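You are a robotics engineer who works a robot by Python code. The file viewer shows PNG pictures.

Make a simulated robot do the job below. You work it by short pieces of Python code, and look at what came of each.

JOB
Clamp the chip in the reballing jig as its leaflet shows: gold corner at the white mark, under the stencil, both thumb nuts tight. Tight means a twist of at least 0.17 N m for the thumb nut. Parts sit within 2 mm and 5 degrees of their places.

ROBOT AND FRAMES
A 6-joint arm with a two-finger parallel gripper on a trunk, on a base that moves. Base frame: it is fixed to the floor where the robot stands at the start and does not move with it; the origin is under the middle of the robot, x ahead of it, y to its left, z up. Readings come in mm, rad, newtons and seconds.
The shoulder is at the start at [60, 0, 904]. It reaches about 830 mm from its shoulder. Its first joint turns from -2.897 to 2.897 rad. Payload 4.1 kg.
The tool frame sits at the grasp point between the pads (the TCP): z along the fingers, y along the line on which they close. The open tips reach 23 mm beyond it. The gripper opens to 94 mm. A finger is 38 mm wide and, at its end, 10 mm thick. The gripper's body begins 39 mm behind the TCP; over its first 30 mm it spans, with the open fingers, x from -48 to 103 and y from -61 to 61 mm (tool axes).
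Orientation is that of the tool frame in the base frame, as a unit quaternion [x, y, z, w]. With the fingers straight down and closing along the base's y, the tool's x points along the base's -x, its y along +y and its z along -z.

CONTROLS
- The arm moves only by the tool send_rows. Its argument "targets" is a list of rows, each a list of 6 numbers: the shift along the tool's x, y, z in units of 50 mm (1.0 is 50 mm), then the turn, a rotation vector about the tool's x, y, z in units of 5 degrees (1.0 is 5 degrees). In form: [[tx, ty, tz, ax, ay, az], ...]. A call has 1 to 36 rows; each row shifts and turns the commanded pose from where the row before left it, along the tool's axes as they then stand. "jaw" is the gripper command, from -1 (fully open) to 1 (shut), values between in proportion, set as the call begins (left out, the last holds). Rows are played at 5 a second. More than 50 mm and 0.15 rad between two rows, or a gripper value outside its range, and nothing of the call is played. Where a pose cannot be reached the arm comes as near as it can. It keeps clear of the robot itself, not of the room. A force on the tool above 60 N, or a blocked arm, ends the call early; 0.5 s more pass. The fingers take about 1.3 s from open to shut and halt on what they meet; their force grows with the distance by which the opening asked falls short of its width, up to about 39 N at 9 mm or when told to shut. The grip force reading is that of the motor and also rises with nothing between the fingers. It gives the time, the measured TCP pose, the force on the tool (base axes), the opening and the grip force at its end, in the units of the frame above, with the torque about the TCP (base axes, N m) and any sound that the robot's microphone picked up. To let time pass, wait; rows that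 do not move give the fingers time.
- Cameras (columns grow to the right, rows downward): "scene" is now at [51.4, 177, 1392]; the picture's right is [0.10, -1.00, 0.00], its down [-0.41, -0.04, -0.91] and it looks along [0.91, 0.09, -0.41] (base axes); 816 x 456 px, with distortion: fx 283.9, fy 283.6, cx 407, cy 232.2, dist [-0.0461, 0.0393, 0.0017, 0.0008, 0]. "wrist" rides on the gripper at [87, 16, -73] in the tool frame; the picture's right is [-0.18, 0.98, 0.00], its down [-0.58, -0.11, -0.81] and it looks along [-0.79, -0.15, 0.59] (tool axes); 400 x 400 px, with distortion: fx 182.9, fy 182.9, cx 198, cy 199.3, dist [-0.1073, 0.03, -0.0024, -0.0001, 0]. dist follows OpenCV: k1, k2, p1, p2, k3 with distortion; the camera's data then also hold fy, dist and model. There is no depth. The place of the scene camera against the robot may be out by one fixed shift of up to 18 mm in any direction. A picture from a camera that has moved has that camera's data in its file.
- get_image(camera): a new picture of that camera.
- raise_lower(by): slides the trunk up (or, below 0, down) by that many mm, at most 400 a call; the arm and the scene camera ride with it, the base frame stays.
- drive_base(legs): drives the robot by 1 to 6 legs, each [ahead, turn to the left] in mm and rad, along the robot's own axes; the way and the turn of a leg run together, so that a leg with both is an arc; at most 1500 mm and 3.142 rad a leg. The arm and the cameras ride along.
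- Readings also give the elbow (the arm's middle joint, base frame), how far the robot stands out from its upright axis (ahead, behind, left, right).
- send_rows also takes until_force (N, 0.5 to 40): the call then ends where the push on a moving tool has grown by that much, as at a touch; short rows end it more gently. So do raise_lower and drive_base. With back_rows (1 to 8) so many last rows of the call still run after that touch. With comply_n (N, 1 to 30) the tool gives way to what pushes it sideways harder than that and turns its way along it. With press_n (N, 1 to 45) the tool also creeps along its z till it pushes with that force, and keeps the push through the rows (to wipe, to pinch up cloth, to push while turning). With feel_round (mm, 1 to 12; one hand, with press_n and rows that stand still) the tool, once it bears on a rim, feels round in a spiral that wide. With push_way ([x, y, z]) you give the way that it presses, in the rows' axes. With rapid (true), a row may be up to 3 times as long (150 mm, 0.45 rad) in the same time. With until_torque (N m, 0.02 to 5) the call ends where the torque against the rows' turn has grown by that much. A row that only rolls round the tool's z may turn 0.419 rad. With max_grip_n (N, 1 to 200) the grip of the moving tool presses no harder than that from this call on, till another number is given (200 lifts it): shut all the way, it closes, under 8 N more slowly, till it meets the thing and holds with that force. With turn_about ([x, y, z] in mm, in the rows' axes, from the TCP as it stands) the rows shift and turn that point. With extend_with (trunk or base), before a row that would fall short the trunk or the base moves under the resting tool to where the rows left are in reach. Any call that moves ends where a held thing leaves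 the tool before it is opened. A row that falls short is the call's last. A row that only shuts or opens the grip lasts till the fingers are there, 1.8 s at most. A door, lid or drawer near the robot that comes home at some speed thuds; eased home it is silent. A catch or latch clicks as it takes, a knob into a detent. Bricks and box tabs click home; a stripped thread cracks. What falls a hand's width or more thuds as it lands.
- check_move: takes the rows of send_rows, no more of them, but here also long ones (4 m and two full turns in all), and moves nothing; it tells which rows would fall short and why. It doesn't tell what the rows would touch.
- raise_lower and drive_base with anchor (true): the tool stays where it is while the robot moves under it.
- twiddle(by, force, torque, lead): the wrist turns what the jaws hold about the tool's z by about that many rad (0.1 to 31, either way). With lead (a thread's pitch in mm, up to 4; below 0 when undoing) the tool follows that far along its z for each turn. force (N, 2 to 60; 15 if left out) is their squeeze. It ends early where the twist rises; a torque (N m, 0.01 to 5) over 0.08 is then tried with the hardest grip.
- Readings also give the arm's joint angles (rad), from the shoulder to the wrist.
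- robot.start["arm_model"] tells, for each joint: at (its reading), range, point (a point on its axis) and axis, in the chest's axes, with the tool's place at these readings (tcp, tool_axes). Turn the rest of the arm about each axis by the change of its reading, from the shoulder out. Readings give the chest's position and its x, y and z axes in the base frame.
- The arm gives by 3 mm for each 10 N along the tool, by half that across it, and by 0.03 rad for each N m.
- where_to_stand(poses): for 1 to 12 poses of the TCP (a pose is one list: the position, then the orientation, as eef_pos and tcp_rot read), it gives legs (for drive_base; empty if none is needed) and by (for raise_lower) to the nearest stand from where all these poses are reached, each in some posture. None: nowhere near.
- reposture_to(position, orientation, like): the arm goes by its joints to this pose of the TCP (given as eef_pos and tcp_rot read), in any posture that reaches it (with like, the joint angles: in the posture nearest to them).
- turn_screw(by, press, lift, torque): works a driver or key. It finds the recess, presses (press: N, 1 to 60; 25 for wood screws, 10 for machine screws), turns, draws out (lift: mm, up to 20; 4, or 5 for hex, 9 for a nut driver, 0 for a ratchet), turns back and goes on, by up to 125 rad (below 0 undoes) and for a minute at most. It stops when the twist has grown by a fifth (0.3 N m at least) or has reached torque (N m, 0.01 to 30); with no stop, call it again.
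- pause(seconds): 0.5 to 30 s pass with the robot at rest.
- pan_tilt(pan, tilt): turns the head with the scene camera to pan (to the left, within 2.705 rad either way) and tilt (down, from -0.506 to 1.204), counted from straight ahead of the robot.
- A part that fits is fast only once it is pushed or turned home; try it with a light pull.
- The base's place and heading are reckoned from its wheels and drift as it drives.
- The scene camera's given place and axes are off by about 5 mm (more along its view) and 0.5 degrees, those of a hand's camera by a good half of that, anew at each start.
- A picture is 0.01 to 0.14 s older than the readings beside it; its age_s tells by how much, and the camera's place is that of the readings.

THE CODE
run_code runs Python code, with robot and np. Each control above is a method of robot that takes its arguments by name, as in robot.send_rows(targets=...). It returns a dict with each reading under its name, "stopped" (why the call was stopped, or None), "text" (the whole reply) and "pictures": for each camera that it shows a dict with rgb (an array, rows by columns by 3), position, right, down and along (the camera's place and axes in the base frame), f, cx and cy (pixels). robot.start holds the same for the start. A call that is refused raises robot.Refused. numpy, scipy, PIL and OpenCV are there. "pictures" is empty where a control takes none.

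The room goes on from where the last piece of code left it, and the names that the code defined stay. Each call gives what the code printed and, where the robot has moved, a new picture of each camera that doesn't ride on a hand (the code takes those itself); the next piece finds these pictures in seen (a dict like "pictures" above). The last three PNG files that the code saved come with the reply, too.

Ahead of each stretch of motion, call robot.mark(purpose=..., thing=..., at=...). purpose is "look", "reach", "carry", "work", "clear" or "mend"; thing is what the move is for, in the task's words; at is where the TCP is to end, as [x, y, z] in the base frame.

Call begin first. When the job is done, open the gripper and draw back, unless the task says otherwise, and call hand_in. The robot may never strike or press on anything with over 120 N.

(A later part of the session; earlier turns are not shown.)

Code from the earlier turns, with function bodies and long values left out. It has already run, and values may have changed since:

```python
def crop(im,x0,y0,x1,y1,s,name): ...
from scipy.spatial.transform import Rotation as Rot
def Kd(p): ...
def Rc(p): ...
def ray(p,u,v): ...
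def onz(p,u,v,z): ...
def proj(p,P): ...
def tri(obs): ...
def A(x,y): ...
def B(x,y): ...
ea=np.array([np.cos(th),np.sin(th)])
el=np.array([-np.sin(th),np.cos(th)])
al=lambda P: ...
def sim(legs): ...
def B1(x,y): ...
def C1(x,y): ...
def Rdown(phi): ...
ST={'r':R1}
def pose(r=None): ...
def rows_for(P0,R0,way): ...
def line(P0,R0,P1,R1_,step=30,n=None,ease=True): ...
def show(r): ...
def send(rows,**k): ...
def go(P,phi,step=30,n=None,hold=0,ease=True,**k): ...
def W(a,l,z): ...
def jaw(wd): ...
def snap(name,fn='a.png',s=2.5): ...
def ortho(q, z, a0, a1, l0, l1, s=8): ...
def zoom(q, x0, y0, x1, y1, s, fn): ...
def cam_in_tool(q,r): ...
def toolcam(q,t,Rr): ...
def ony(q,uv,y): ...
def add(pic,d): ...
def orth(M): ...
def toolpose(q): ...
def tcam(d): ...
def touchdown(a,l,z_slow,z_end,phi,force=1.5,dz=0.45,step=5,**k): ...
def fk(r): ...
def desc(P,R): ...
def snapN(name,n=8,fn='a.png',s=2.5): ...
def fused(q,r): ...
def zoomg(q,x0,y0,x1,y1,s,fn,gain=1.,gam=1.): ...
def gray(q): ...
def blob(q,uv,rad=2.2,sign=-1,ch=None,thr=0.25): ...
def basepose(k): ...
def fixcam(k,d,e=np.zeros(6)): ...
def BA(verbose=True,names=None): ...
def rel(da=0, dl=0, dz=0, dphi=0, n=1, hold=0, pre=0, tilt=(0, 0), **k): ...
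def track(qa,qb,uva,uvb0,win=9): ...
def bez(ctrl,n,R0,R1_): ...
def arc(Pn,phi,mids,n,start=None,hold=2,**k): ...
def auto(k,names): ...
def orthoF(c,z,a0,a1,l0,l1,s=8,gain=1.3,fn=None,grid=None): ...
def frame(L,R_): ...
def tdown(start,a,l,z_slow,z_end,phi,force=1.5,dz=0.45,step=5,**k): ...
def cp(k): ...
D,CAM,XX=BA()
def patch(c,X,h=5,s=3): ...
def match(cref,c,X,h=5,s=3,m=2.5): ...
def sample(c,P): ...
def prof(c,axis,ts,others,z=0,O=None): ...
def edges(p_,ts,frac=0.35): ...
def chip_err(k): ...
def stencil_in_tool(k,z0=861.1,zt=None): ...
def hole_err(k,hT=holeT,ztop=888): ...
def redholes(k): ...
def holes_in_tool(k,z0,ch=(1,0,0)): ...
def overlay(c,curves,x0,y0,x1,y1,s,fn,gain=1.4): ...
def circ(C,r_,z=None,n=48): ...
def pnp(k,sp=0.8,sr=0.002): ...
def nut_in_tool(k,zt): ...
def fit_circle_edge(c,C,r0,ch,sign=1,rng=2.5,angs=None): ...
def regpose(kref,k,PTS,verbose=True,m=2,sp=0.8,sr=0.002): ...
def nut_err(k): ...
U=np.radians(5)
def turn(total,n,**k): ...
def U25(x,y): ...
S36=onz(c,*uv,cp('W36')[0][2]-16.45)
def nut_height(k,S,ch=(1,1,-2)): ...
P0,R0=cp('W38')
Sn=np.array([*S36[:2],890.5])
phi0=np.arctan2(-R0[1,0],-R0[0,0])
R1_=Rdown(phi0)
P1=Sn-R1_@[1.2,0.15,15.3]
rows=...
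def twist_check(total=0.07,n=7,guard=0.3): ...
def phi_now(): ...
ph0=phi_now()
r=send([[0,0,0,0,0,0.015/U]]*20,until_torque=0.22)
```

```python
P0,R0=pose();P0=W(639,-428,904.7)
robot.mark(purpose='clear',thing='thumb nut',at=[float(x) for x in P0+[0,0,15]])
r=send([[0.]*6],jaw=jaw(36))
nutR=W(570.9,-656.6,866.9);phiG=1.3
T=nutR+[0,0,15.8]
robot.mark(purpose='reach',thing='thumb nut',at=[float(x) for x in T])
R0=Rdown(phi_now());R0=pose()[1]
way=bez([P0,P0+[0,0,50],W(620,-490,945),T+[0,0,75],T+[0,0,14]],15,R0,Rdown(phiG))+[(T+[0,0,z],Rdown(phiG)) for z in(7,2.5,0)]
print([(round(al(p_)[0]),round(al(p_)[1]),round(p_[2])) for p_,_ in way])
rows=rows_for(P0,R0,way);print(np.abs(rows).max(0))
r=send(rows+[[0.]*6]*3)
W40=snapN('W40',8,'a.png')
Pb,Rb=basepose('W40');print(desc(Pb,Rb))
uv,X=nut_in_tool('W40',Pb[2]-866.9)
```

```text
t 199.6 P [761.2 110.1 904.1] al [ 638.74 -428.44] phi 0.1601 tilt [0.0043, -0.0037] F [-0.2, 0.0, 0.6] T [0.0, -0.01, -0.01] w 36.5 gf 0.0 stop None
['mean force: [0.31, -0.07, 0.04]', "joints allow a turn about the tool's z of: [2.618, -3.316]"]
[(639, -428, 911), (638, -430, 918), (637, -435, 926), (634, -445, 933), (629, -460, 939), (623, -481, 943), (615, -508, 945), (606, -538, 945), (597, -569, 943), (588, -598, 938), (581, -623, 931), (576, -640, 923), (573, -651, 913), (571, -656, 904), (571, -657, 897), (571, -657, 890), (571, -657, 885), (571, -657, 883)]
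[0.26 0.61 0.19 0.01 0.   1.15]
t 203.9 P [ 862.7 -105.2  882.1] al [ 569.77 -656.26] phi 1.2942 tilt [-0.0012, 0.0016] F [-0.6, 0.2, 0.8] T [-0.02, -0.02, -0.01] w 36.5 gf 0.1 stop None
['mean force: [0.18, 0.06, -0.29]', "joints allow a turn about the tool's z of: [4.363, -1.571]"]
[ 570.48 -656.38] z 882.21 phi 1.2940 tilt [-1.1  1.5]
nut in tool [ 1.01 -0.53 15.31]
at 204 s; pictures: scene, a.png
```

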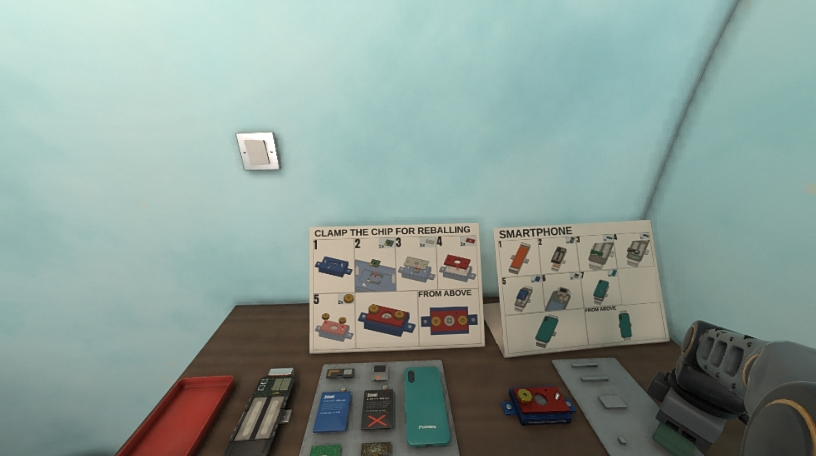

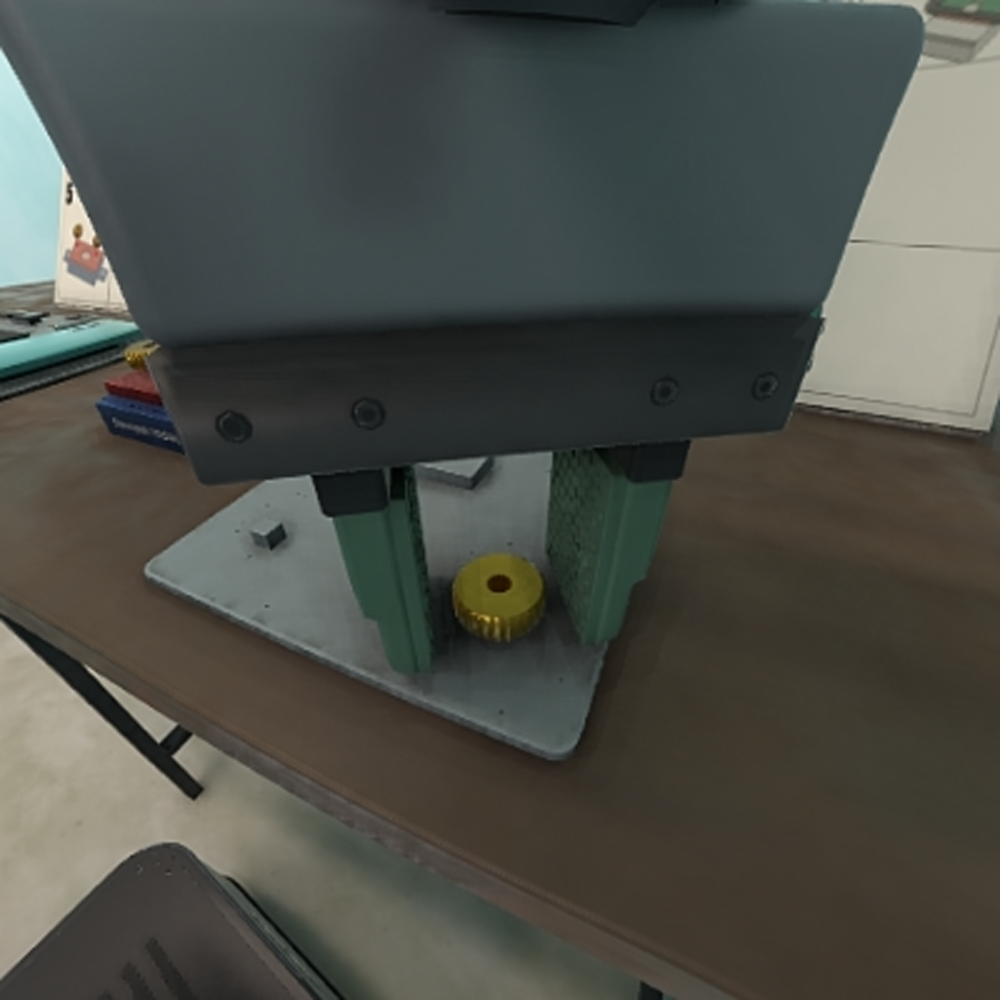

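```python
r=send([[0.]*6]*2,jaw=1.0,max_grip_n=20)
W41=snapN('W41',8,None)
Pb2,Rb2=basepose('W41');print(desc(Pb2,Rb2))
P0=(Pb+Pb2)/2;R0=Rb2
uvN,nutT=nut_in_tool('W41',P0[2]-866.9)
T=W(637.8,-491.6,933.5)
robot.mark(purpose='carry',thing='thumb nut',at=[float(x) for x in [*T[:2],910]])
way=bez([P0,P0+[0,0,55],T+np.array([*(-60*el-20*ea),12]),T],12,R0,Rdown(2.285))
rows=rows_for(P0,R0,way);print(np.abs(rows).max(0))
r=send(rows+[[0.]*6]*3)
W42=snapN('W42',8,'a.png')
print(desc(*basepose('W42')))
nut_in_tool('W42',nutT[2])
CAM['W42']=c=fixcam('W42',D)
orthoF(c,877.4,600,675,-530,-440,12,1.3,'b.png',5)
orthoF(c,887.3,625,650,-510,-475,30,1.3,'c.png',2);
```

```text
t 205.3 P [ 862.8 -105.2  881.9] al [ 569.85 -656.33] phi 1.2942 tilt [-0.0012, 0.0016] F [0.5, -0.2, -0.8] T [-0.01, 0.01, -0.01] w 23.8 gf 17.4 stop None
['mean force: [0.11, 0.15, -0.15]', "joints allow a turn about the tool's z of: [4.363, -1.571]"]
[ 570.61 -656.51] z 882.08 phi 1.2941 tilt [-0.3  1.4]
nut in tool [ 0.97  0.11 15.25]
[0.5  0.12 0.21 0.   0.   1.25]
t 208.4 P [801.5  62.2 933.2] al [ 636.54 -491.  ] phi 2.2832 tilt [-0.0036, 0.0017] F [-0.3, -0.1, -0.2] T [0.0, 0.01, -0.03] w 23.8 gf 17.4 stop None
['mean force: [-0.16, 0.37, -0.68]', "joints allow a turn about the tool's z of: [4.887, -1.047]"]
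[ 636.34 -491.84] z 932.69 phi 2.2845 tilt [-1.3  1.9]
nut in tool [ 0.98  0.07 15.25]
at 208 s; pictures: scene, a.png, b.png, c.png
```

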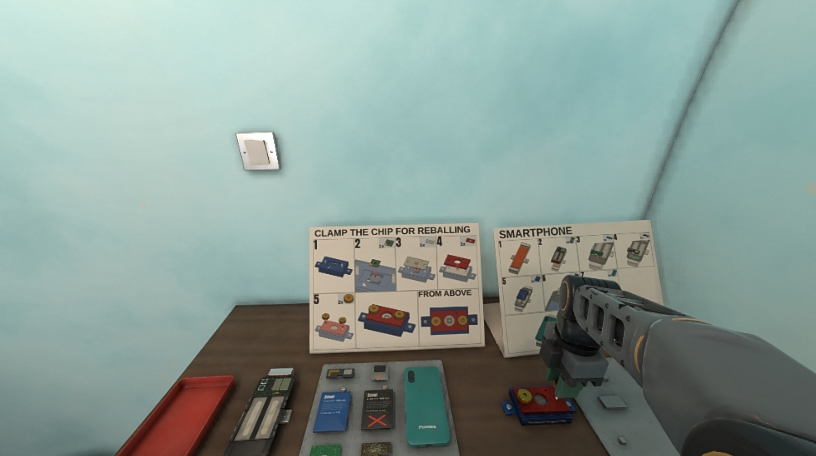

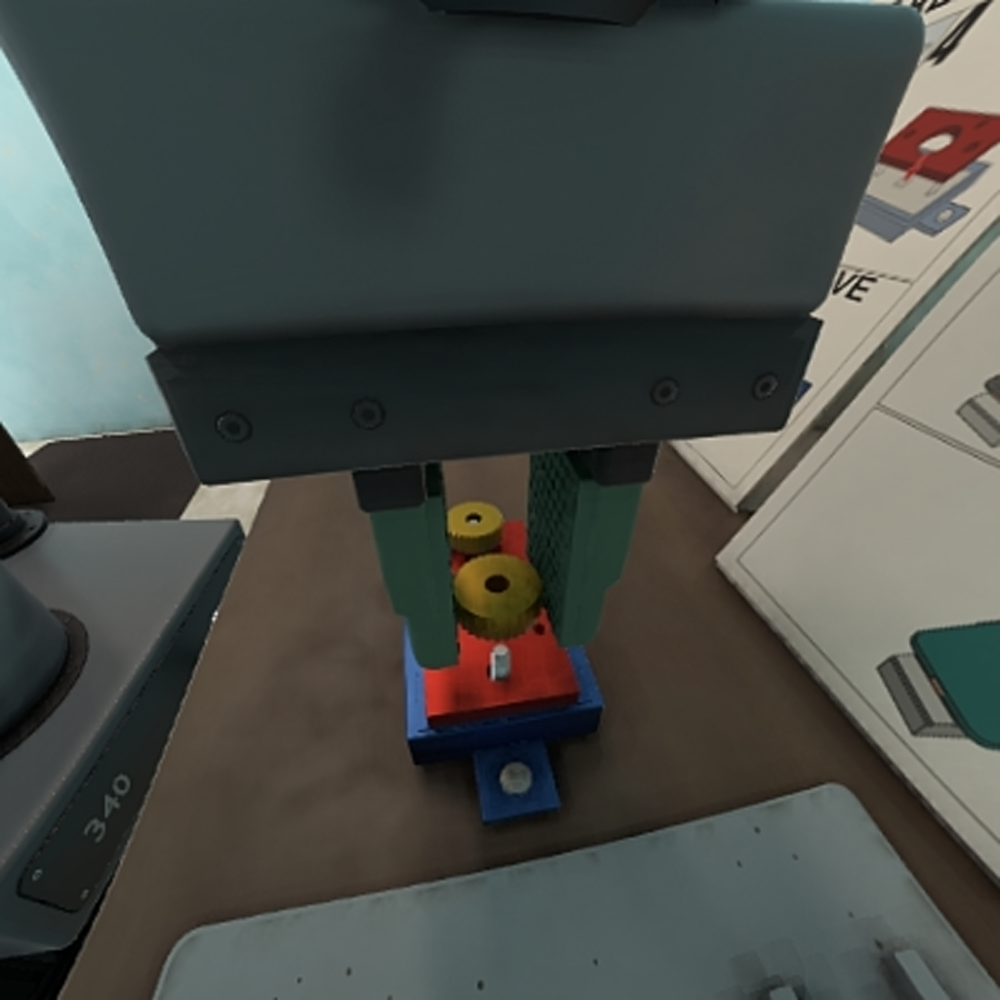

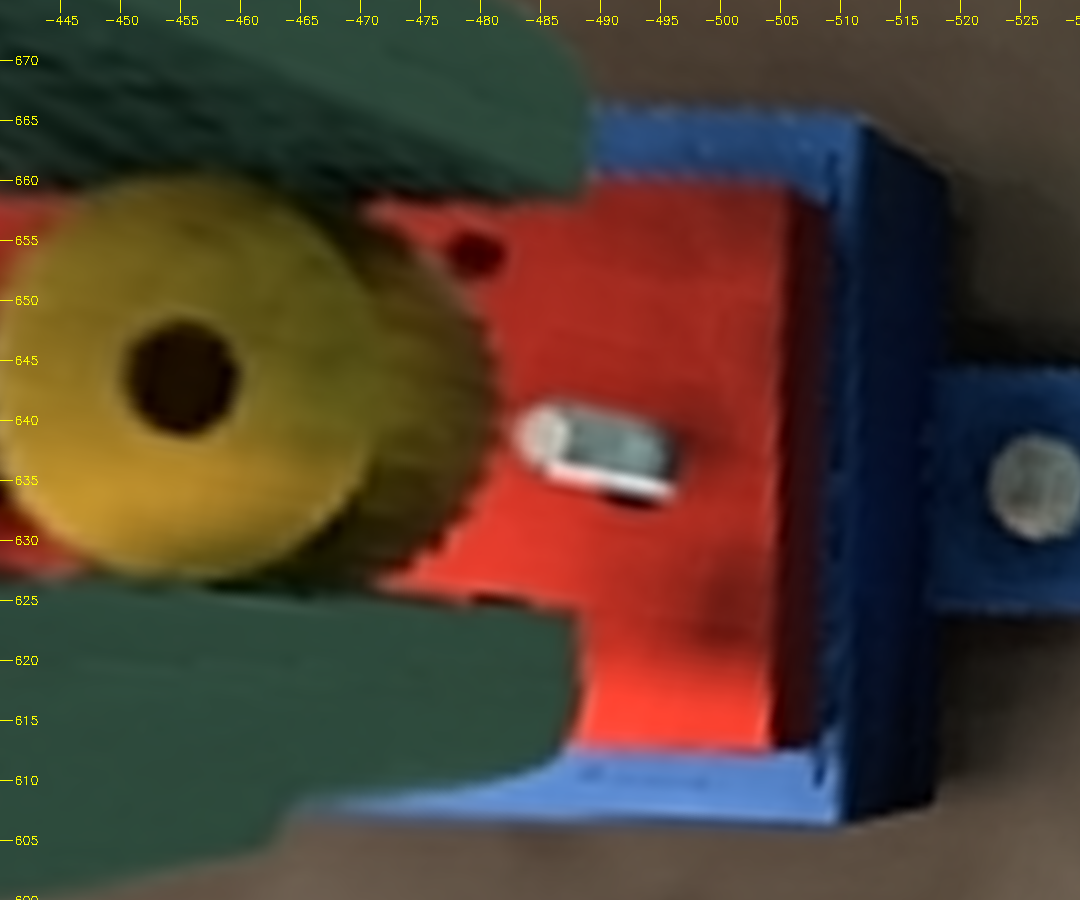

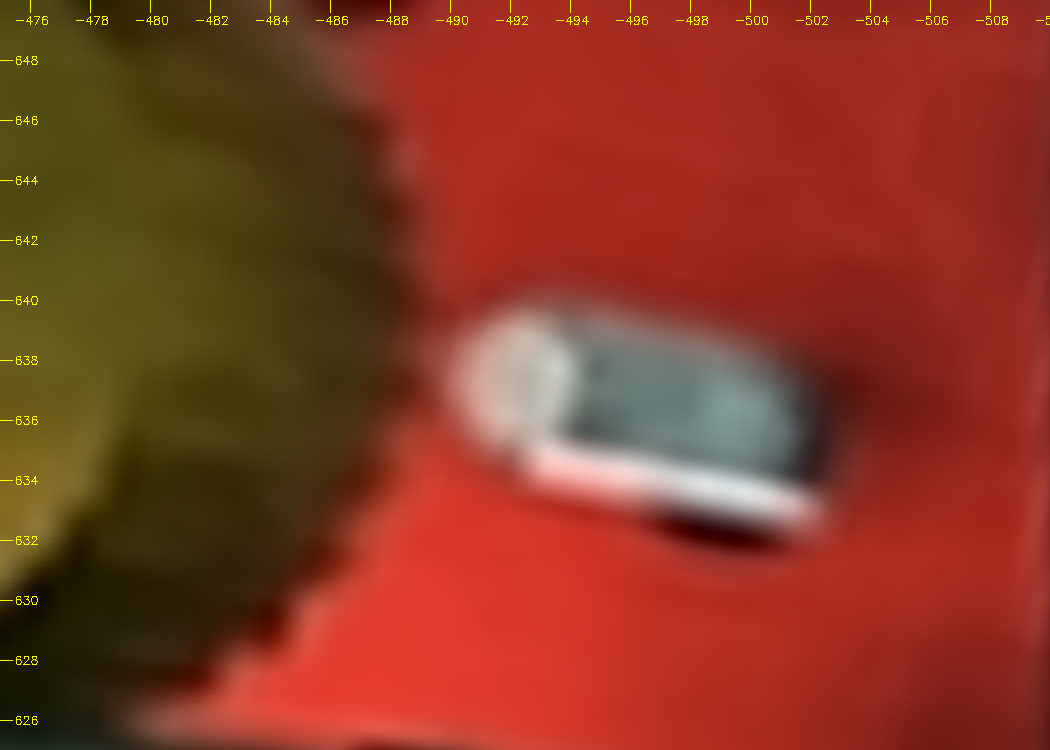

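```python
P0,R0=cp('W42');stud42=W(637.1,-492.85,888);nutB=nutT+[0,0,13.1]
T=stud42-R0@nutB;print(al(T)-al(P0),T[2])
way=[(T+[0,0,z],R0) for z in [12,7.5,4,2,1,0.2,-0.6,-1.4,-2.2,-3,-3.8,-4.6,-5.4,-6.2,-7,-7.8]]
r=send(rows_for(P0,R0,way),until_force=2.5)
r=robot.pause(seconds=0.5);ST['r']=r;show(r)
W43=snapN('W43',8,'a.png')
c=CAM['W42']
GP={'earR':(onz(c,*U25(516,779),857.3),7),'e1':(onz(c,*U25(482,823),853),4),'e2':(onz(c,*U25(559,808),853),4),'c1':(onz(c,*U25(409,740),868.6),3),'c2':(onz(c,*U25(603,706),868.6),3),'m1':(onz(c,*U25(757,830),853.8),3),'m2':(onz(c,*U25(739,863),853.8),3),'m3':(onz(c,*U25(596,962),853.8),3),'m4':(onz(c,*U25(349,971),853.8),3),'mc':(onz(c,*U25(838,786),853.8),6)}
regpose('W42','W43',GP,m=3);print(desc(*basepose('W43')))
P,R=cp('W43');X=P+R@nutB;print('nut bottom - stud top',al(X)-al(stud42),X[2]-888)
nut_in_tool('W43',nutT[2]);
```

```text
[ 0.88 -0.11] 916.3489879288472
t 212.4 P [802.7  62.4 909.8] al [ 637.57 -491.66] phi 2.2832 tilt [-0.0045, -0.0002] F [0.4, 1.0, -0.9] T [0.0, 0.04, -0.02] w 23.7 gf 17.2 stop stopped in row 16: the force on the tool changed by as much as was asked; the commanded pose now lies on the row's line, as far along as the tool got
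["joints allow a turn about the tool's z of: [4.887, -1.047]", "stopped in row 16: the force on the tool changed by as much as was asked; the commanded pose now lies on the row's line, as far along as the tool got"]
t 212.9 P [802.7  62.4 909.8] al [ 637.57 -491.66] phi 2.2832 tilt [-0.0045, -0.0002] F [-1.0, -0.9, -0.6] T [-0.03, 0.0, -0.04] w 23.7 gf 17.9 stop None
['mean force: [-0.46, 0.15, -1.21]']
W43 [ 637.34 -491.59] z 909.37 phi 2.2845 tilt [-2.3  0.6] res {'earR': 0.19, 'e1': 0.19, 'e2': 0.45, 'c1': 0.07, 'c2': 0.08, 'm1': 0.05, 'm2': 0.07, 'm3': 0.1, 'm4': 0.02, 'mc': 0.08}
[ 637.92 -491.67] z 909.35 phi 2.2839 tilt [-2.8  0.5]
nut bottom - stud top [0.06 0.35] -6.980949184616634
nut in tool [ 1.29  0.12 15.25]
at 213 s; pictures: scene, a.png
```

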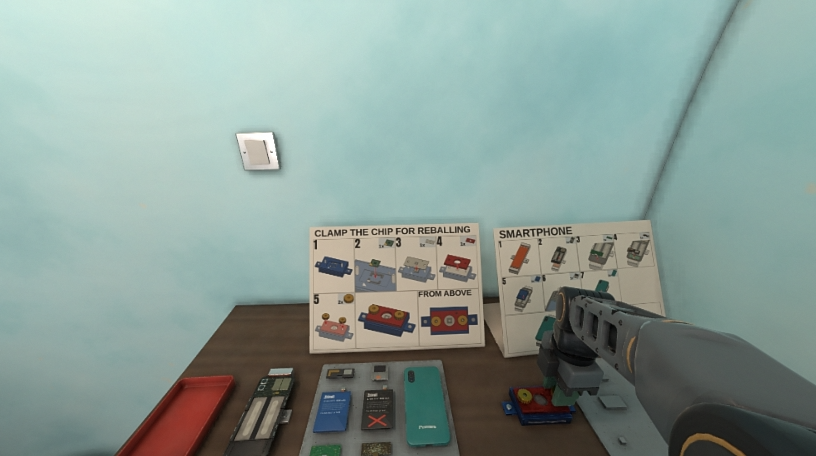

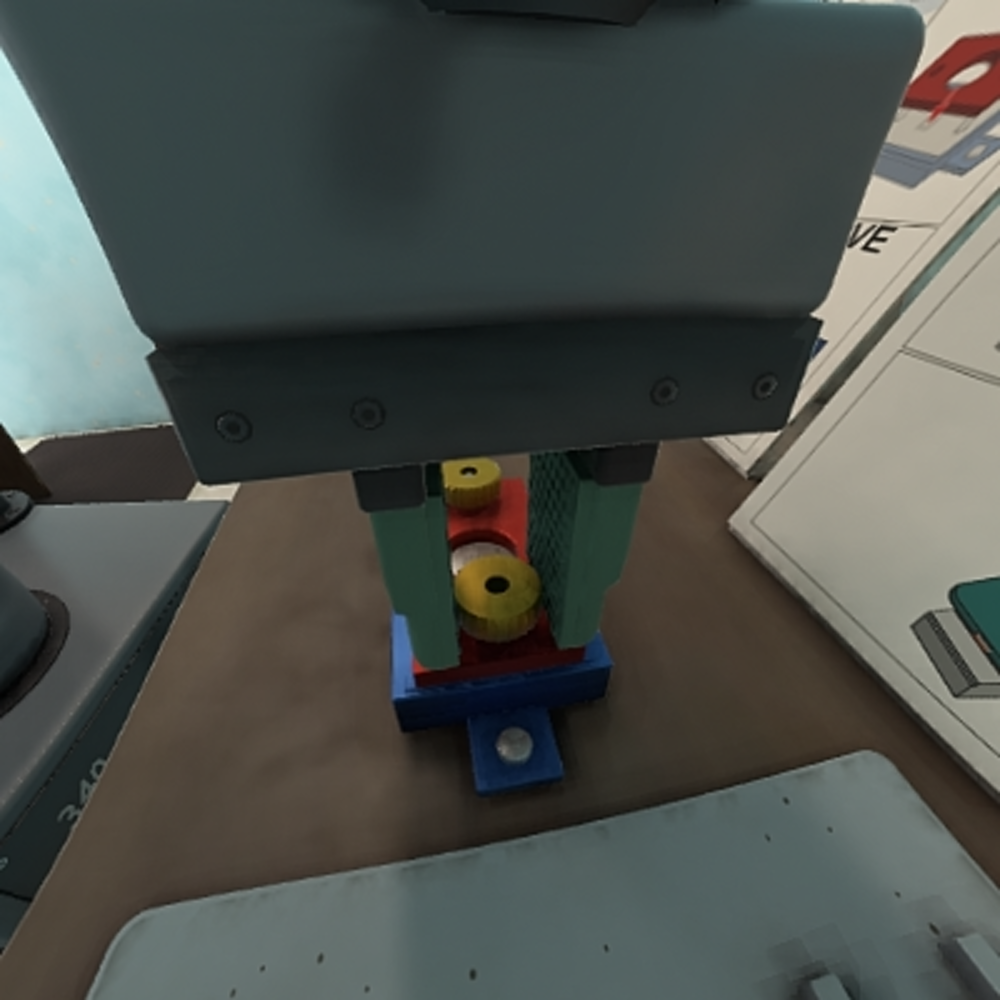

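```python
robot.mark(purpose='work',thing='thumb nut',at=[float(x) for x in W(637.7,-491.6,905.3)])
rows=[[0.]*6]+[[0,0,0,0,0,a_/U] for a_ in [0.15,0.3]+[0.38]*10+[0.25,0.1]]+[[0.]*6]*2
r=send(rows,press_n=3,until_torque=0.12)
W44=snapN('W44',6,'a.png')
print(desc(*basepose('W44')),r['joint angles'])
nut_in_tool('W44',nutT[2]);
```

```text
t 216.6 P [802.7  62.2 907.2] al [ 637.43 -491.81] phi -2.3163 tilt [0.0018, 0.0008] F [2.4, -2.2, 3.9] T [-0.01, -0.02, -0.01] w 22.6 gf 17.6 stop None
['mean force: [2.22, -2.45, 1.88]', "joints allow a turn about the tool's z of: [0.175, -5.585]"]
[ 637.62 -491.95] z 908.22 phi -2.3163 tilt [1.5 0.2] [0.197, 0.077, 0.0, 1.986, -0.002, 1.077, 2.693]
nut in tool [ 0.57  0.02 15.25]
at 217 s; pictures: scene, a.png
```

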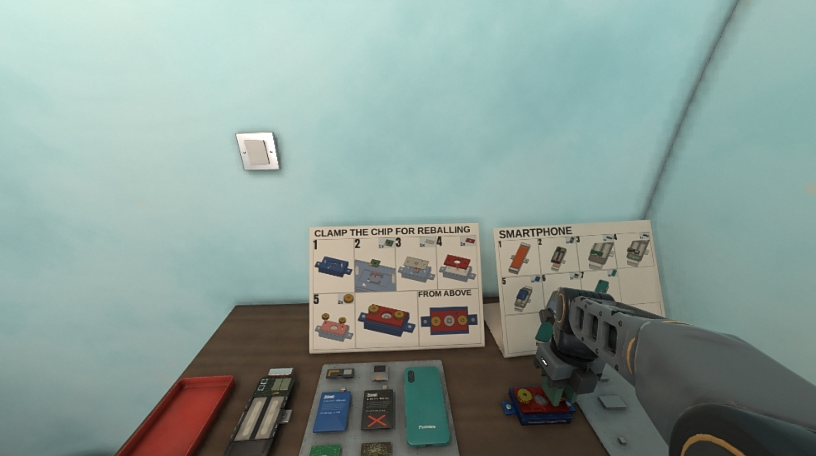

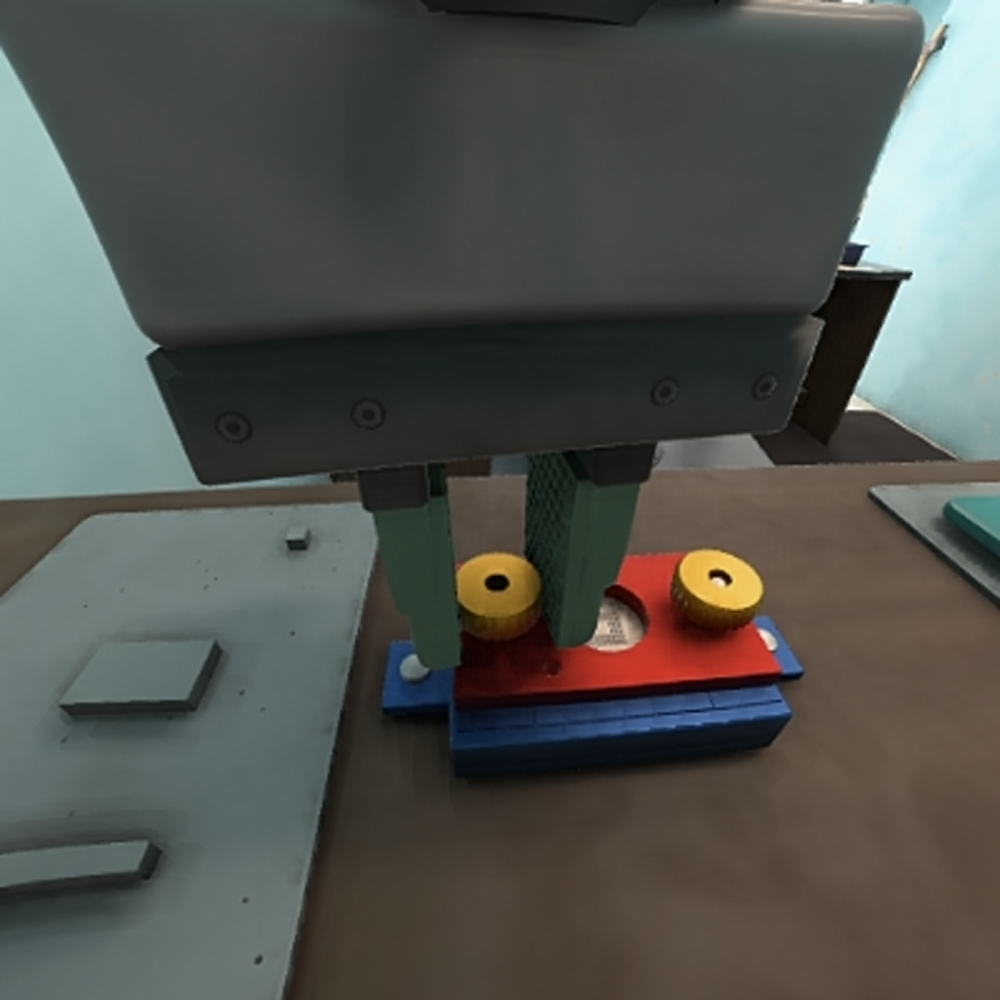

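```python
prof_=[0.15,0.3]+[0.4]*11+[0.3,0.15]
print(sum(prof_))
def back(shift=(0,0,0),pr=prof_):
    R0=pose()[1];sh=R0.T@np.array([*(shift[0]*ea+shift[1]*el),shift[2]])/50
    rows=[[0.]*6]+[[0,0,0,0,0,-a_/U] for a_ in pr];rows[1][:3]=[float(x) for x in sh]
    return send(rows,jaw=jaw(33))
def fwd(guard=0.1,pr=prof_):
    send([[0.]*6],jaw=1.0,max_grip_n=17)
    return send([[0,0,a_/(2*np.pi)/50,0,0,a_/U] for a_ in pr],until_torque=guard)
rolled=4.6
for i in range(3):
    back((0,-0.4,0.9) if i==0 else (0,0,0))
    r=fwd();rolled+=sum(prof_)
    if r['stopped'] or np.abs(r['wrist_force']).max()>9: break
W45=snapN('W45',6,'a.png');print(rolled,desc(*basepose('W45')))
nut_in_tool('W45',nutT[2]);
```

```text
5.3
t 220.6 P [802.1  62.1 908.3] al [ 636.92 -491.48] phi 2.9914 tilt [0.0018, -0.0021] F [0.0, 1.3, -1.0] T [-0.02, 0.0, 0.0] w 32.5 gf 0.0 stop None
["joints allow a turn about the tool's z of: [5.585, -0.349]"]
t 221.8 P [802.   62.1 908.2] al [ 636.85 -491.41] phi 2.9914 tilt [0.0018, -0.0021] F [1.1, -1.0, -0.1] T [0.01, 0.0, 0.01] w 23.7 gf 14.9 stop None
['mean force: [-0.08, 0.01, 0.09]', "joints allow a turn about the tool's z of: [5.585, -0.349]"]
t 225.2 P [803.2  63.3 906.7] al [ 638.54 -491.33] phi -2.3145 tilt [0.0016, -0.0037] F [2.5, -1.4, -0.4] T [0.02, -0.02, 0.01] w 23.7 gf 14.6 stop None
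["joints allow a turn about the tool's z of: [0.175, -5.585]"]
t 229.3 P [802.4  63.9 906.5] al [ 638.35 -490.34] phi 2.9914 tilt [-0.004, 0.0003] F [-0.4, 0.7, 0.3] T [0.0, -0.02, -0.02] w 33.0 gf 0.1 stop None
["joints allow a turn about the tool's z of: [5.585, -0.349]"]
t 230.3 P [802.3  63.5 906.5] al [ 638.01 -490.57] phi 2.9914 tilt [-0.004, 0.0003] F [0.8, 0.2, -0.6] T [-0.01, 0.01, -0.03] w 24.2 gf 14.0 stop None
['mean force: [0.21, -0.27, 0.29]', "joints allow a turn about the tool's z of: [5.585, -0.349]"]
t 233.7 P [803.3  63.5 907.3] al [ 638.75 -491.24] phi -2.3118 tilt [0.0, 0.0] F [-2.0, -1.5, 3.3] T [-0.03, 0.02, 0.06] w 24.2 gf 14.4 stop None
["joints allow a turn about the tool's z of: [0.175, -5.585]"]
t 238.0 P [801.7  61.6 906.3] al [ 636.29 -491.58] phi 2.9914 tilt [-0.002, 0.0002] F [-0.1, 0.4, 0.1] T [0.0, -0.01, 0.01] w 32.7 gf 0.0 stop None
["joints allow a turn about the tool's z of: [5.585, -0.349]"]
t 239.0 P [801.4  62.3 905.1] al [ 636.54 -490.86] phi 2.9914 tilt [-0.0018, 0.0021] F [-1.9, 3.1, 0.1] T [-0.02, 0.05, -0.01] w 23.7 gf 14.9 stop None
['mean force: [-0.32, 1.02, 0.15]', "joints allow a turn about the tool's z of: [5.585, -0.349]"]
t 242.4 P [802.   62.6 906.5] al [ 637.18 -491.04] phi -2.3145 tilt [0.0, 0.0] F [0.9, -1.5, 3.0] T [0.01, 0.03, -0.01] w 22.4 gf 14.5 stop None
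["joints allow a turn about the tool's z of: [0.175, -5.585]"]
20.5 [ 637.6 -492.1] z 905.55 phi -2.3122 tilt [0.3 1.2]
nut in tool [ 0.13 -0.03 15.25]
at 242 s; pictures: scene, a.png
```

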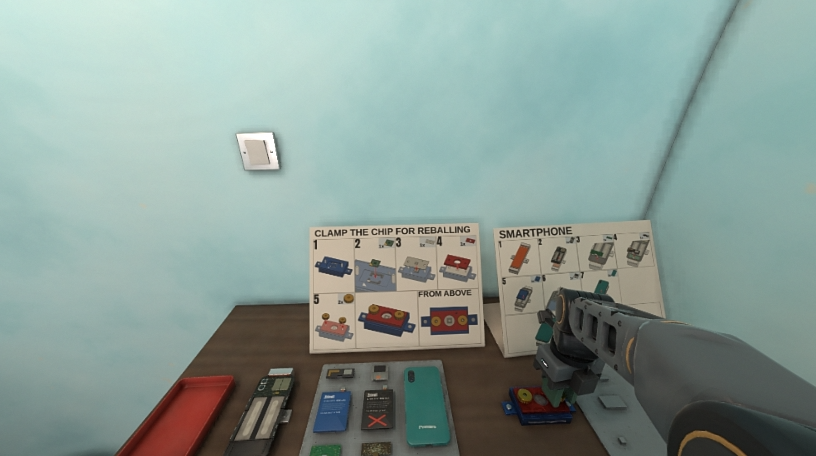

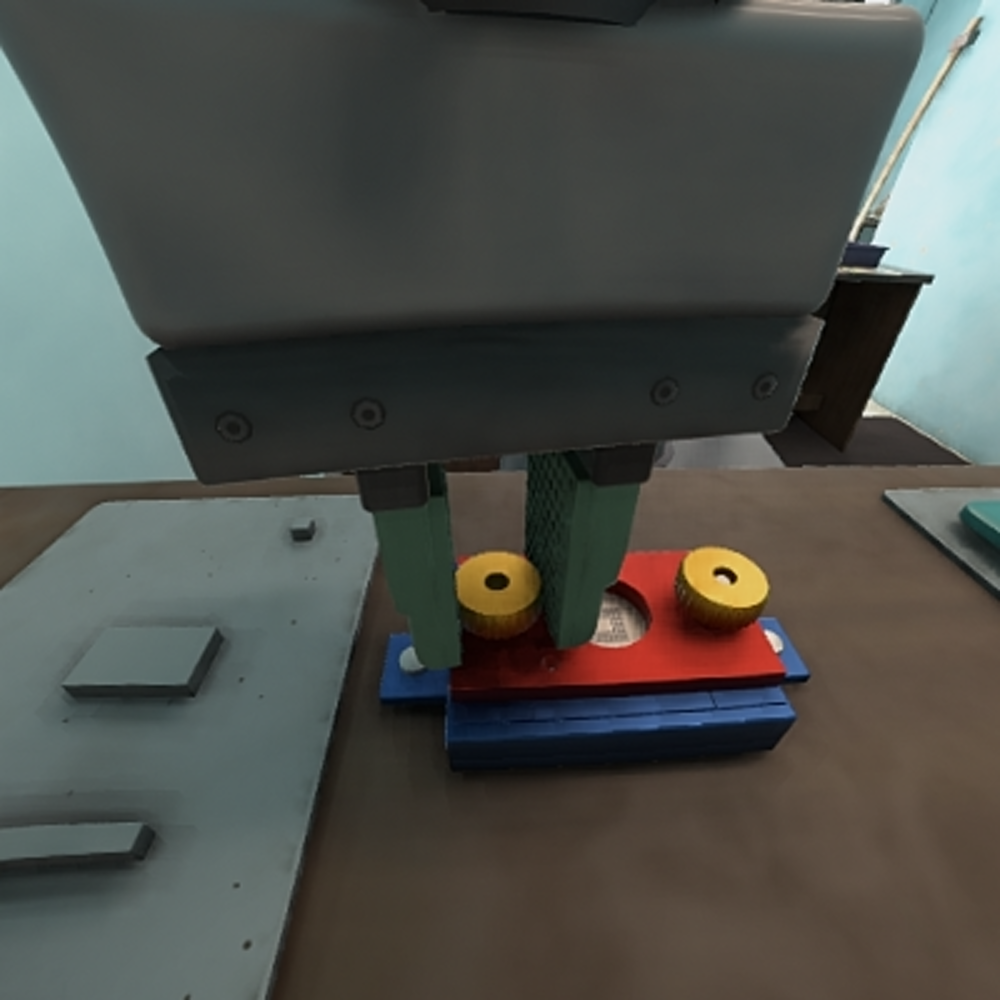

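```python
back((0,-0.3,0.5))
r=fwd(0.1);rolled+=5.3
if not r['stopped']:
    back()
    ph=phi_now()
    r=fwd(0.1,[0.1]+[0.2]*26)
    print('turned',(ph-phi_now())%(2*np.pi))
W46=snapN('W46',6,'a.png');print(rolled,desc(*basepose('W46')))
nut_in_tool('W46',nutT[2]);
```

```text
t 246.4 P [803.2  63.9 903.9] al [ 638.94 -490.88] phi 2.9874 tilt [-0.002, 0.0002] F [0.1, -0.5, -0.4] T [-0.03, 0.0, 0.01] w 32.7 gf 0.2 stop None
["joints allow a turn about the tool's z of: [5.585, -0.349]"]
t 247.5 P [803.1  63.9 905.1] al [ 638.87 -490.81] phi 2.9894 tilt [-0.002, 0.0002] F [-0.5, -5.2, -0.6] T [0.01, -0.02, 0.04] w 23.5 gf 14.2 stop None
['mean force: [-0.43, -1.12, -0.23]', "joints allow a turn about the tool's z of: [5.585, -0.349]"]
t 250.9 P [802.5  63.3 904. ] al [ 638.02 -490.86] phi -2.3074 tilt [0.0018, 0.0008] F [-1.2, 0.6, 0.6] T [0.02, -0.03, 0.12] w 23.5 gf 16.0 stop None
["joints allow a turn about the tool's z of: [0.175, -5.585]"]
t 255.4 P [802.1  62.8 903.8] al [ 637.39 -490.96] phi 2.9914 tilt [-0.0002, -0.002] F [-0.4, 0.9, 0.3] T [0.02, -0.01, 0.0] w 33.4 gf 0.0 stop None
["joints allow a turn about the tool's z of: [5.585, -0.349]"]
t 256.8 P [802.1  63.  903.6] al [ 637.52 -490.81] phi 2.9914 tilt [0.0, -0.0] F [0.5, 0.0, -0.6] T [0.04, -0.03, 0.0] w 24.4 gf 14.1 stop None
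['mean force: [0.06, 0.14, 0.13]', "joints allow a turn about the tool's z of: [5.585, -0.349]"]
t 257.7 P [802.1  63.  903.8] al [ 637.52 -490.81] phi 2.8991 tilt [0.0, -0.0] F [-0.8, -1.1, -0.1] T [0.03, 0.01, -0.03] w 24.4 gf 14.1 stop stopped in row 3: the torque grew by the amount asked; the commanded pose is now the measured one
["joints allow a turn about the tool's z of: [5.411, -0.349]", 'stopped in row 3: the torque grew by the amount asked; the commanded pose is now the measured one']
turned 0.09234201333090208
25.8 [ 638.05 -492.06] z 903.24 phi 2.8992 tilt [-0.2 -0.2]
nut in tool [-1.78 -0.25 15.25]
at 258 s; pictures: scene, a.png
```

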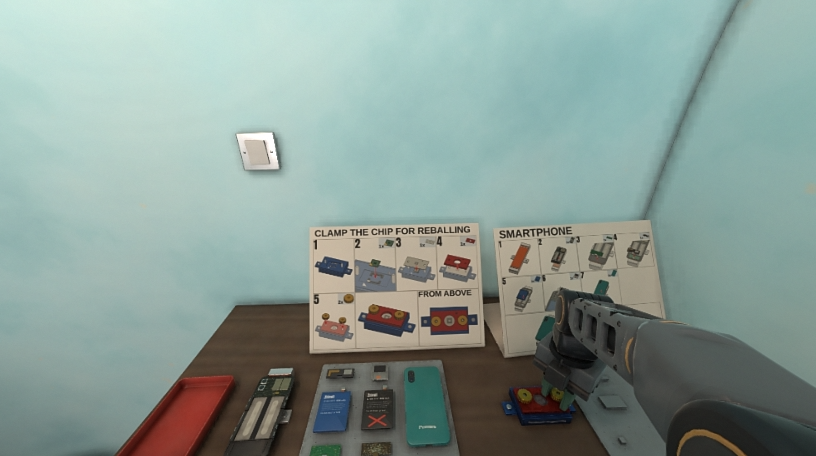

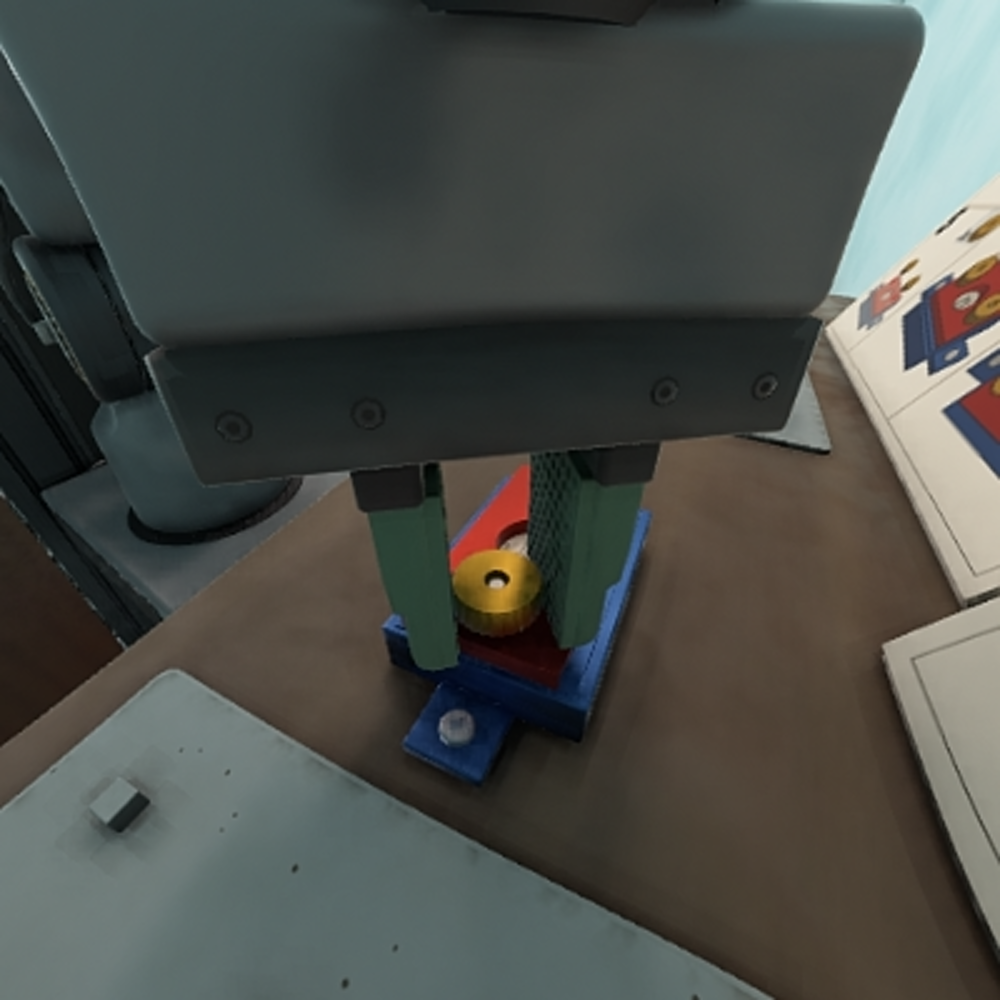

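```python
ph=phi_now()
r=send([[0.]*6]*2+[[0,0,0,0,0,0.06/U]]*34,jaw=1.0,max_grip_n=30,until_torque=0.25)
print('turned %.3f'%((ph-phi_now())%(2*np.pi)))
```

```text
t 266.0 P [802.2  63.  903.6] al [ 637.6  -490.88] phi 1.2426 tilt [0.0012, -0.0016] F [0.0, 0.2, -0.2] T [0.01, -0.01, -0.13] w 22.4 gf 24.9 stop stopped in row 31: the torque grew by the amount asked; the commanded pose is now the measured one
["joints allow a turn about the tool's z of: [3.84, -2.094]", 'stopped in row 31: the torque grew by the amount asked; the commanded pose is now the measured one']
turned 1.656
at 266 s; pictures: scene
```

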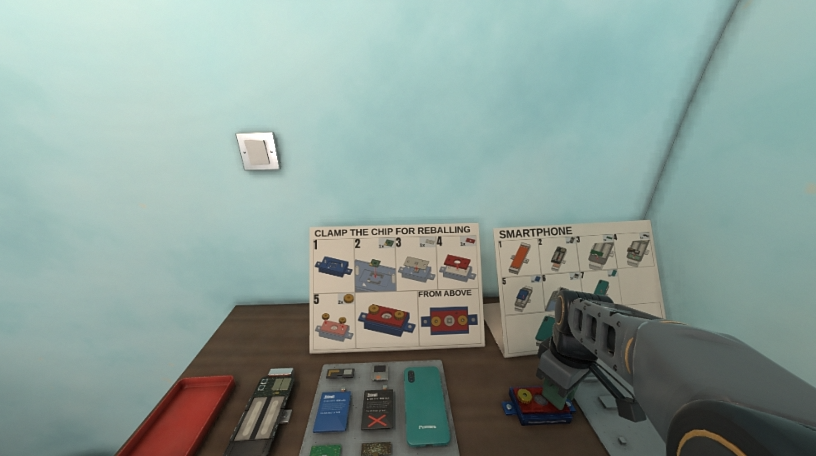

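```python
ph=phi_now()
r=send([[0,0,0,0,0,0.02/U]]*10,until_torque=0.5)
print('turned %.3f'%((ph-phi_now())%(2*np.pi)))
```

```text
t 269.7 P [802.3  63.1 903.6] al [ 637.74 -490.87] phi 1.0589 tilt [-0.0014, -0.0055] F [0.7, 0.1, 2.9] T [0.02, 0.04, 0.12] w 22.4 gf 24.3 stop None
["joints allow a turn about the tool's z of: [3.665, -2.269]"]
turned 0.184
at 270 s; pictures: scene
```

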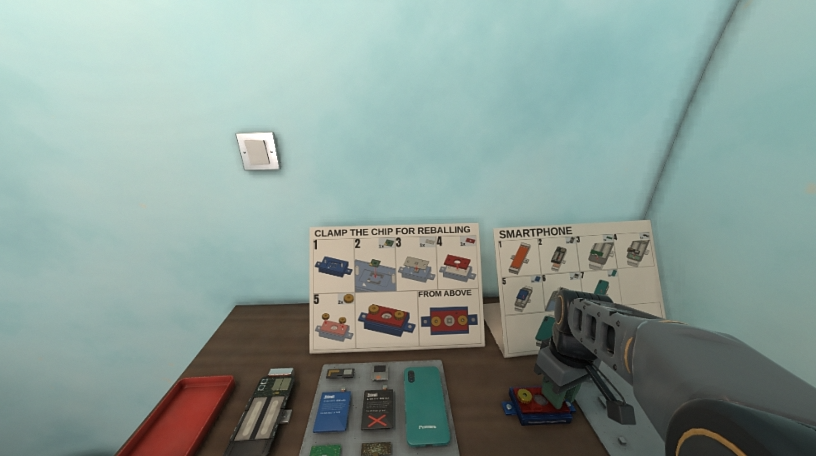

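```python
r=robot.pause(seconds=1.0);ST['r']=r;show(r)
ph=phi_now()
r=send([[0,0,0,0,0,0.02/U]]*36,until_torque=0.25)
print('turned %.3f'%((ph-phi_now())%(2*np.pi)))
```

```text
t 270.7 P [802.3  63.1 903.6] al [ 637.74 -490.87] phi 1.0561 tilt [-0.0004, -0.0072] F [0.5, -0.5, 3.3] T [0.01, 0.0, 0.11] w 22.4 gf 24.1 stop None
['mean force: [-0.02, -0.21, 2.79]']
t 277.3 P [802.1  63.  903.5] al [ 637.52 -490.81] phi 0.7105 tilt [0.004, -0.0049] F [-0.9, -1.2, 0.8] T [0.08, -0.02, -0.12] w 22.4 gf 23.9 stop stopped in row 19: the torque grew by the amount asked; the commanded pose is now the measured one
["joints allow a turn about the tool's z of: [3.316, -2.618]", 'stopped in row 19: the torque grew by the amount asked; the commanded pose is now the measured one']
turned 0.346
at 277 s; pictures: scene
```

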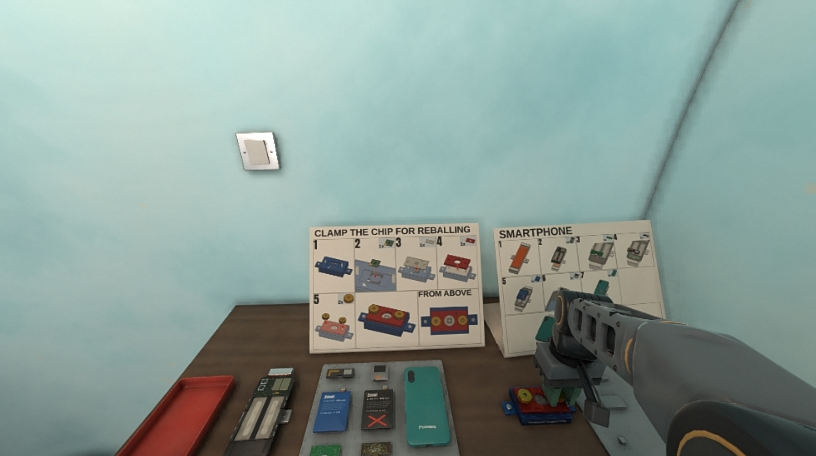

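```python
P0=W(637.7,-491.3,903.5);R0=pose()[1]
T=W(639.0,-427.7,905)
robot.mark(purpose='reach',thing='thumb nut',at=[float(x) for x in T])
way=bez([P0,P0+[0,0,30],P0+[0,0,30],T+[0,0,30],T+[0,0,30],T],12,R0,Rdown(0.95))
print([(round(al(p_)[1]),round(p_[2])) for p_,_ in way])
r=send([[0.]*6]+rows_for(P0,R0,way)+[[0.]*6]*2,jaw=jaw(35))
W47=snapN('W47',6,'a.png');Pb,Rb=basepose('W47');print(desc(Pb,Rb))
nut_in_tool('W47',Pb[2]-890.0);
```

```text
[(-491, 909), (-491, 916), (-488, 923), (-482, 928), (-472, 931), (-459, 932), (-447, 932), (-437, 929), (-431, 924), (-428, 918), (-428, 911), (-428, 905)]
t 280.8 P [761.2 110.  903.5] al [ 638.67 -428.52] phi 0.9514 tilt [0.0018, 0.0009] F [0.4, -0.1, 0.0] T [0.02, -0.02, 0.03] w 35.5 gf 0.0 stop None
['mean force: [0.08, -0.07, -0.17]', "joints allow a turn about the tool's z of: [3.316, -2.443]"]
[ 638.87 -428.84] z 904.15 phi 0.9510 tilt [1.7 1.2]
nut in tool [-0.43  1.2  14.15]
at 281 s; pictures: scene, a.png
```

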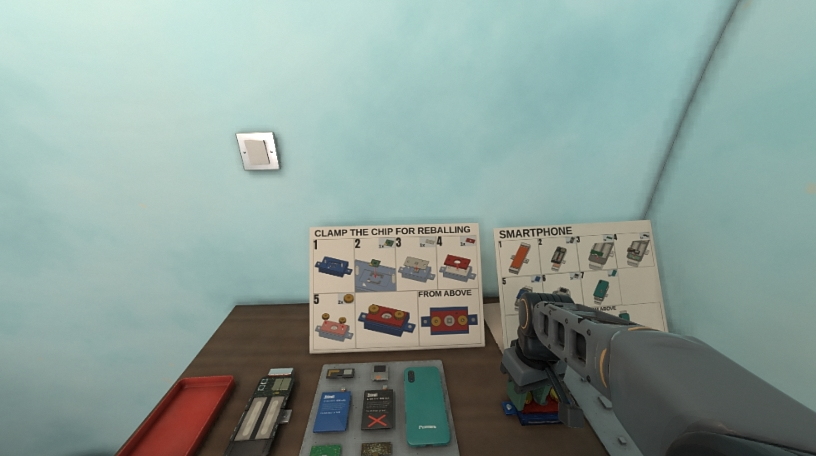

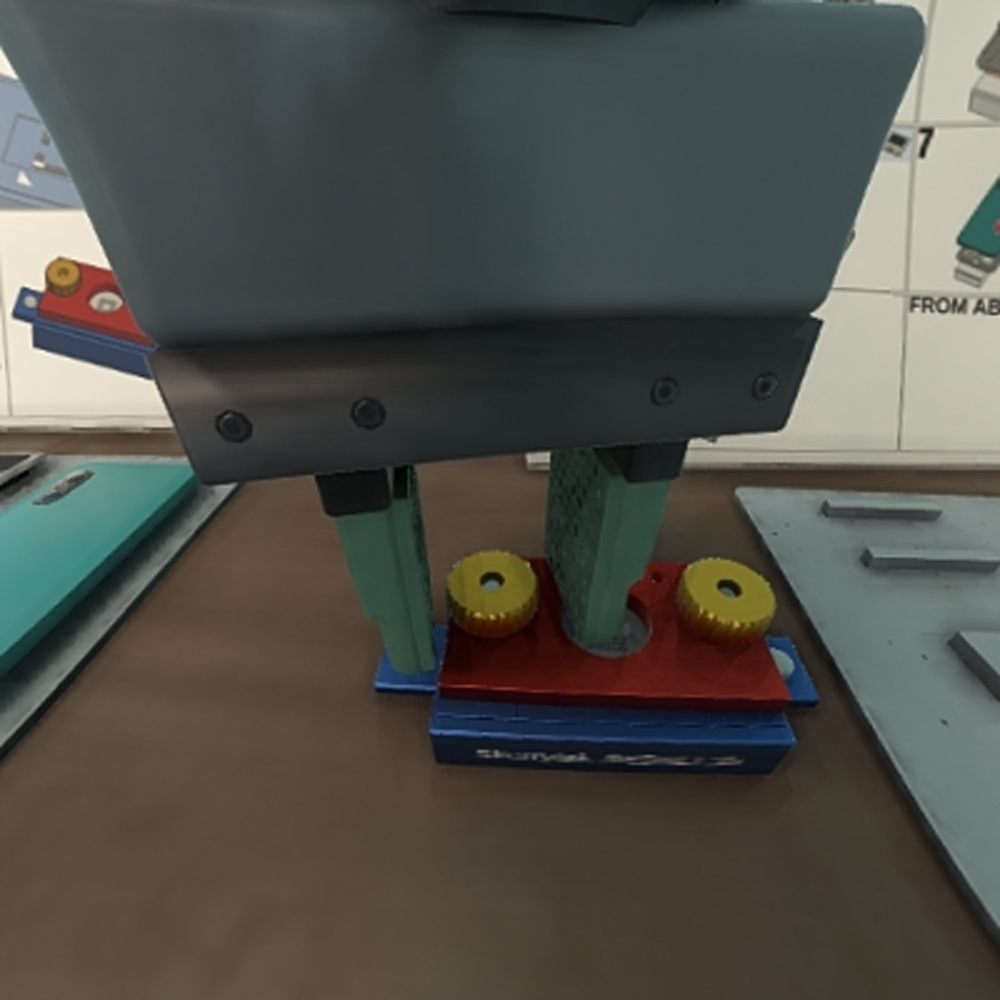

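```python
robot.mark(purpose='work',thing='thumb nut',at=[float(x) for x in W(639.0,-427.7,904.2)])
r=send([[0,1.0/50,0,0,0,0]]+[[0.]*6]*6,jaw=1.0,max_grip_n=30)
ph=phi_now()
r=send([[0,0,0,0,0,0.02/U]]*30,until_torque=0.24)
print('turned %.3f'%((ph-phi_now())%(2*np.pi)))
```

```text
t 283.2 P [760.3 110.2 903.2] al [ 638.14 -427.77] phi 0.9514 tilt [0.0018, 0.0009] F [-0.1, 1.0, 0.1] T [0.0, -0.02, 0.07] w 22.6 gf 27.0 stop None
['mean force: [0.29, -0.17, 0.2]', "joints allow a turn about the tool's z of: [3.316, -2.443]"]
t 286.7 P [760.1 110.3 903.2] al [ 638.05 -427.56] phi 0.8037 tilt [0.0029, 0.0034] F [0.6, -1.6, 0.3] T [-0.04, 0.02, -0.11] w 22.6 gf 26.3 stop stopped in row 10: the torque grew by the amount asked; the commanded pose is now the measured one
["joints allow a turn about the tool's z of: [3.142, -2.618]", 'stopped in row 10: the torque grew by the amount asked; the commanded pose is now the measured one']
turned 0.148
at 287 s; pictures: scene
```

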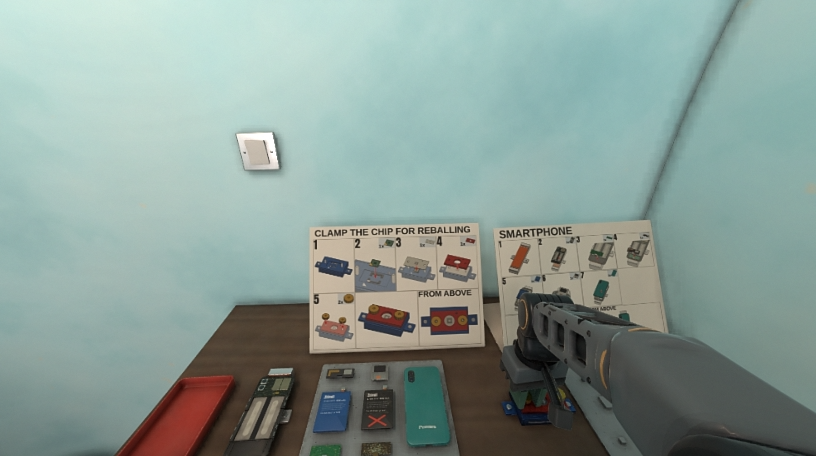

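```python
P0,R0=pose()
T=W(610,-459,1010)
robot.mark(purpose='clear',thing='thumb nut',at=[float(x) for x in T])
way=bez([P0,P0+[0,0,60],T-[0,0,20],T],8,R0,Rdown(0.714))
r=send([[0.]*6]+rows_for(P0,R0,way)+[[0.]*6]*2,jaw=jaw(46))
W48=snapN('W48',8,'a.png')
Z48=zoomg(W48,135,225,275,335,8,'b.png',1.3)
crop(robot.get_image(camera='scene')['pictures']['scene']['rgb'],480,340,700,456,5,'c.png')
```

```text
t 289.4 P [ 760.7   69.3 1011.8] al [ 611.02 -458.39] phi 0.7257 tilt [0.0004, 0.0044] F [0.3, 0.5, -0.3] T [0.0, 0.0, 0.02] w 46.6 gf 0.1 stop None
['mean force: [-0.01, -0.19, 0.4]', "joints allow a turn about the tool's z of: [3.142, -2.618]"]
at 289 s; pictures: scene, a.png, b.png, c.png
```

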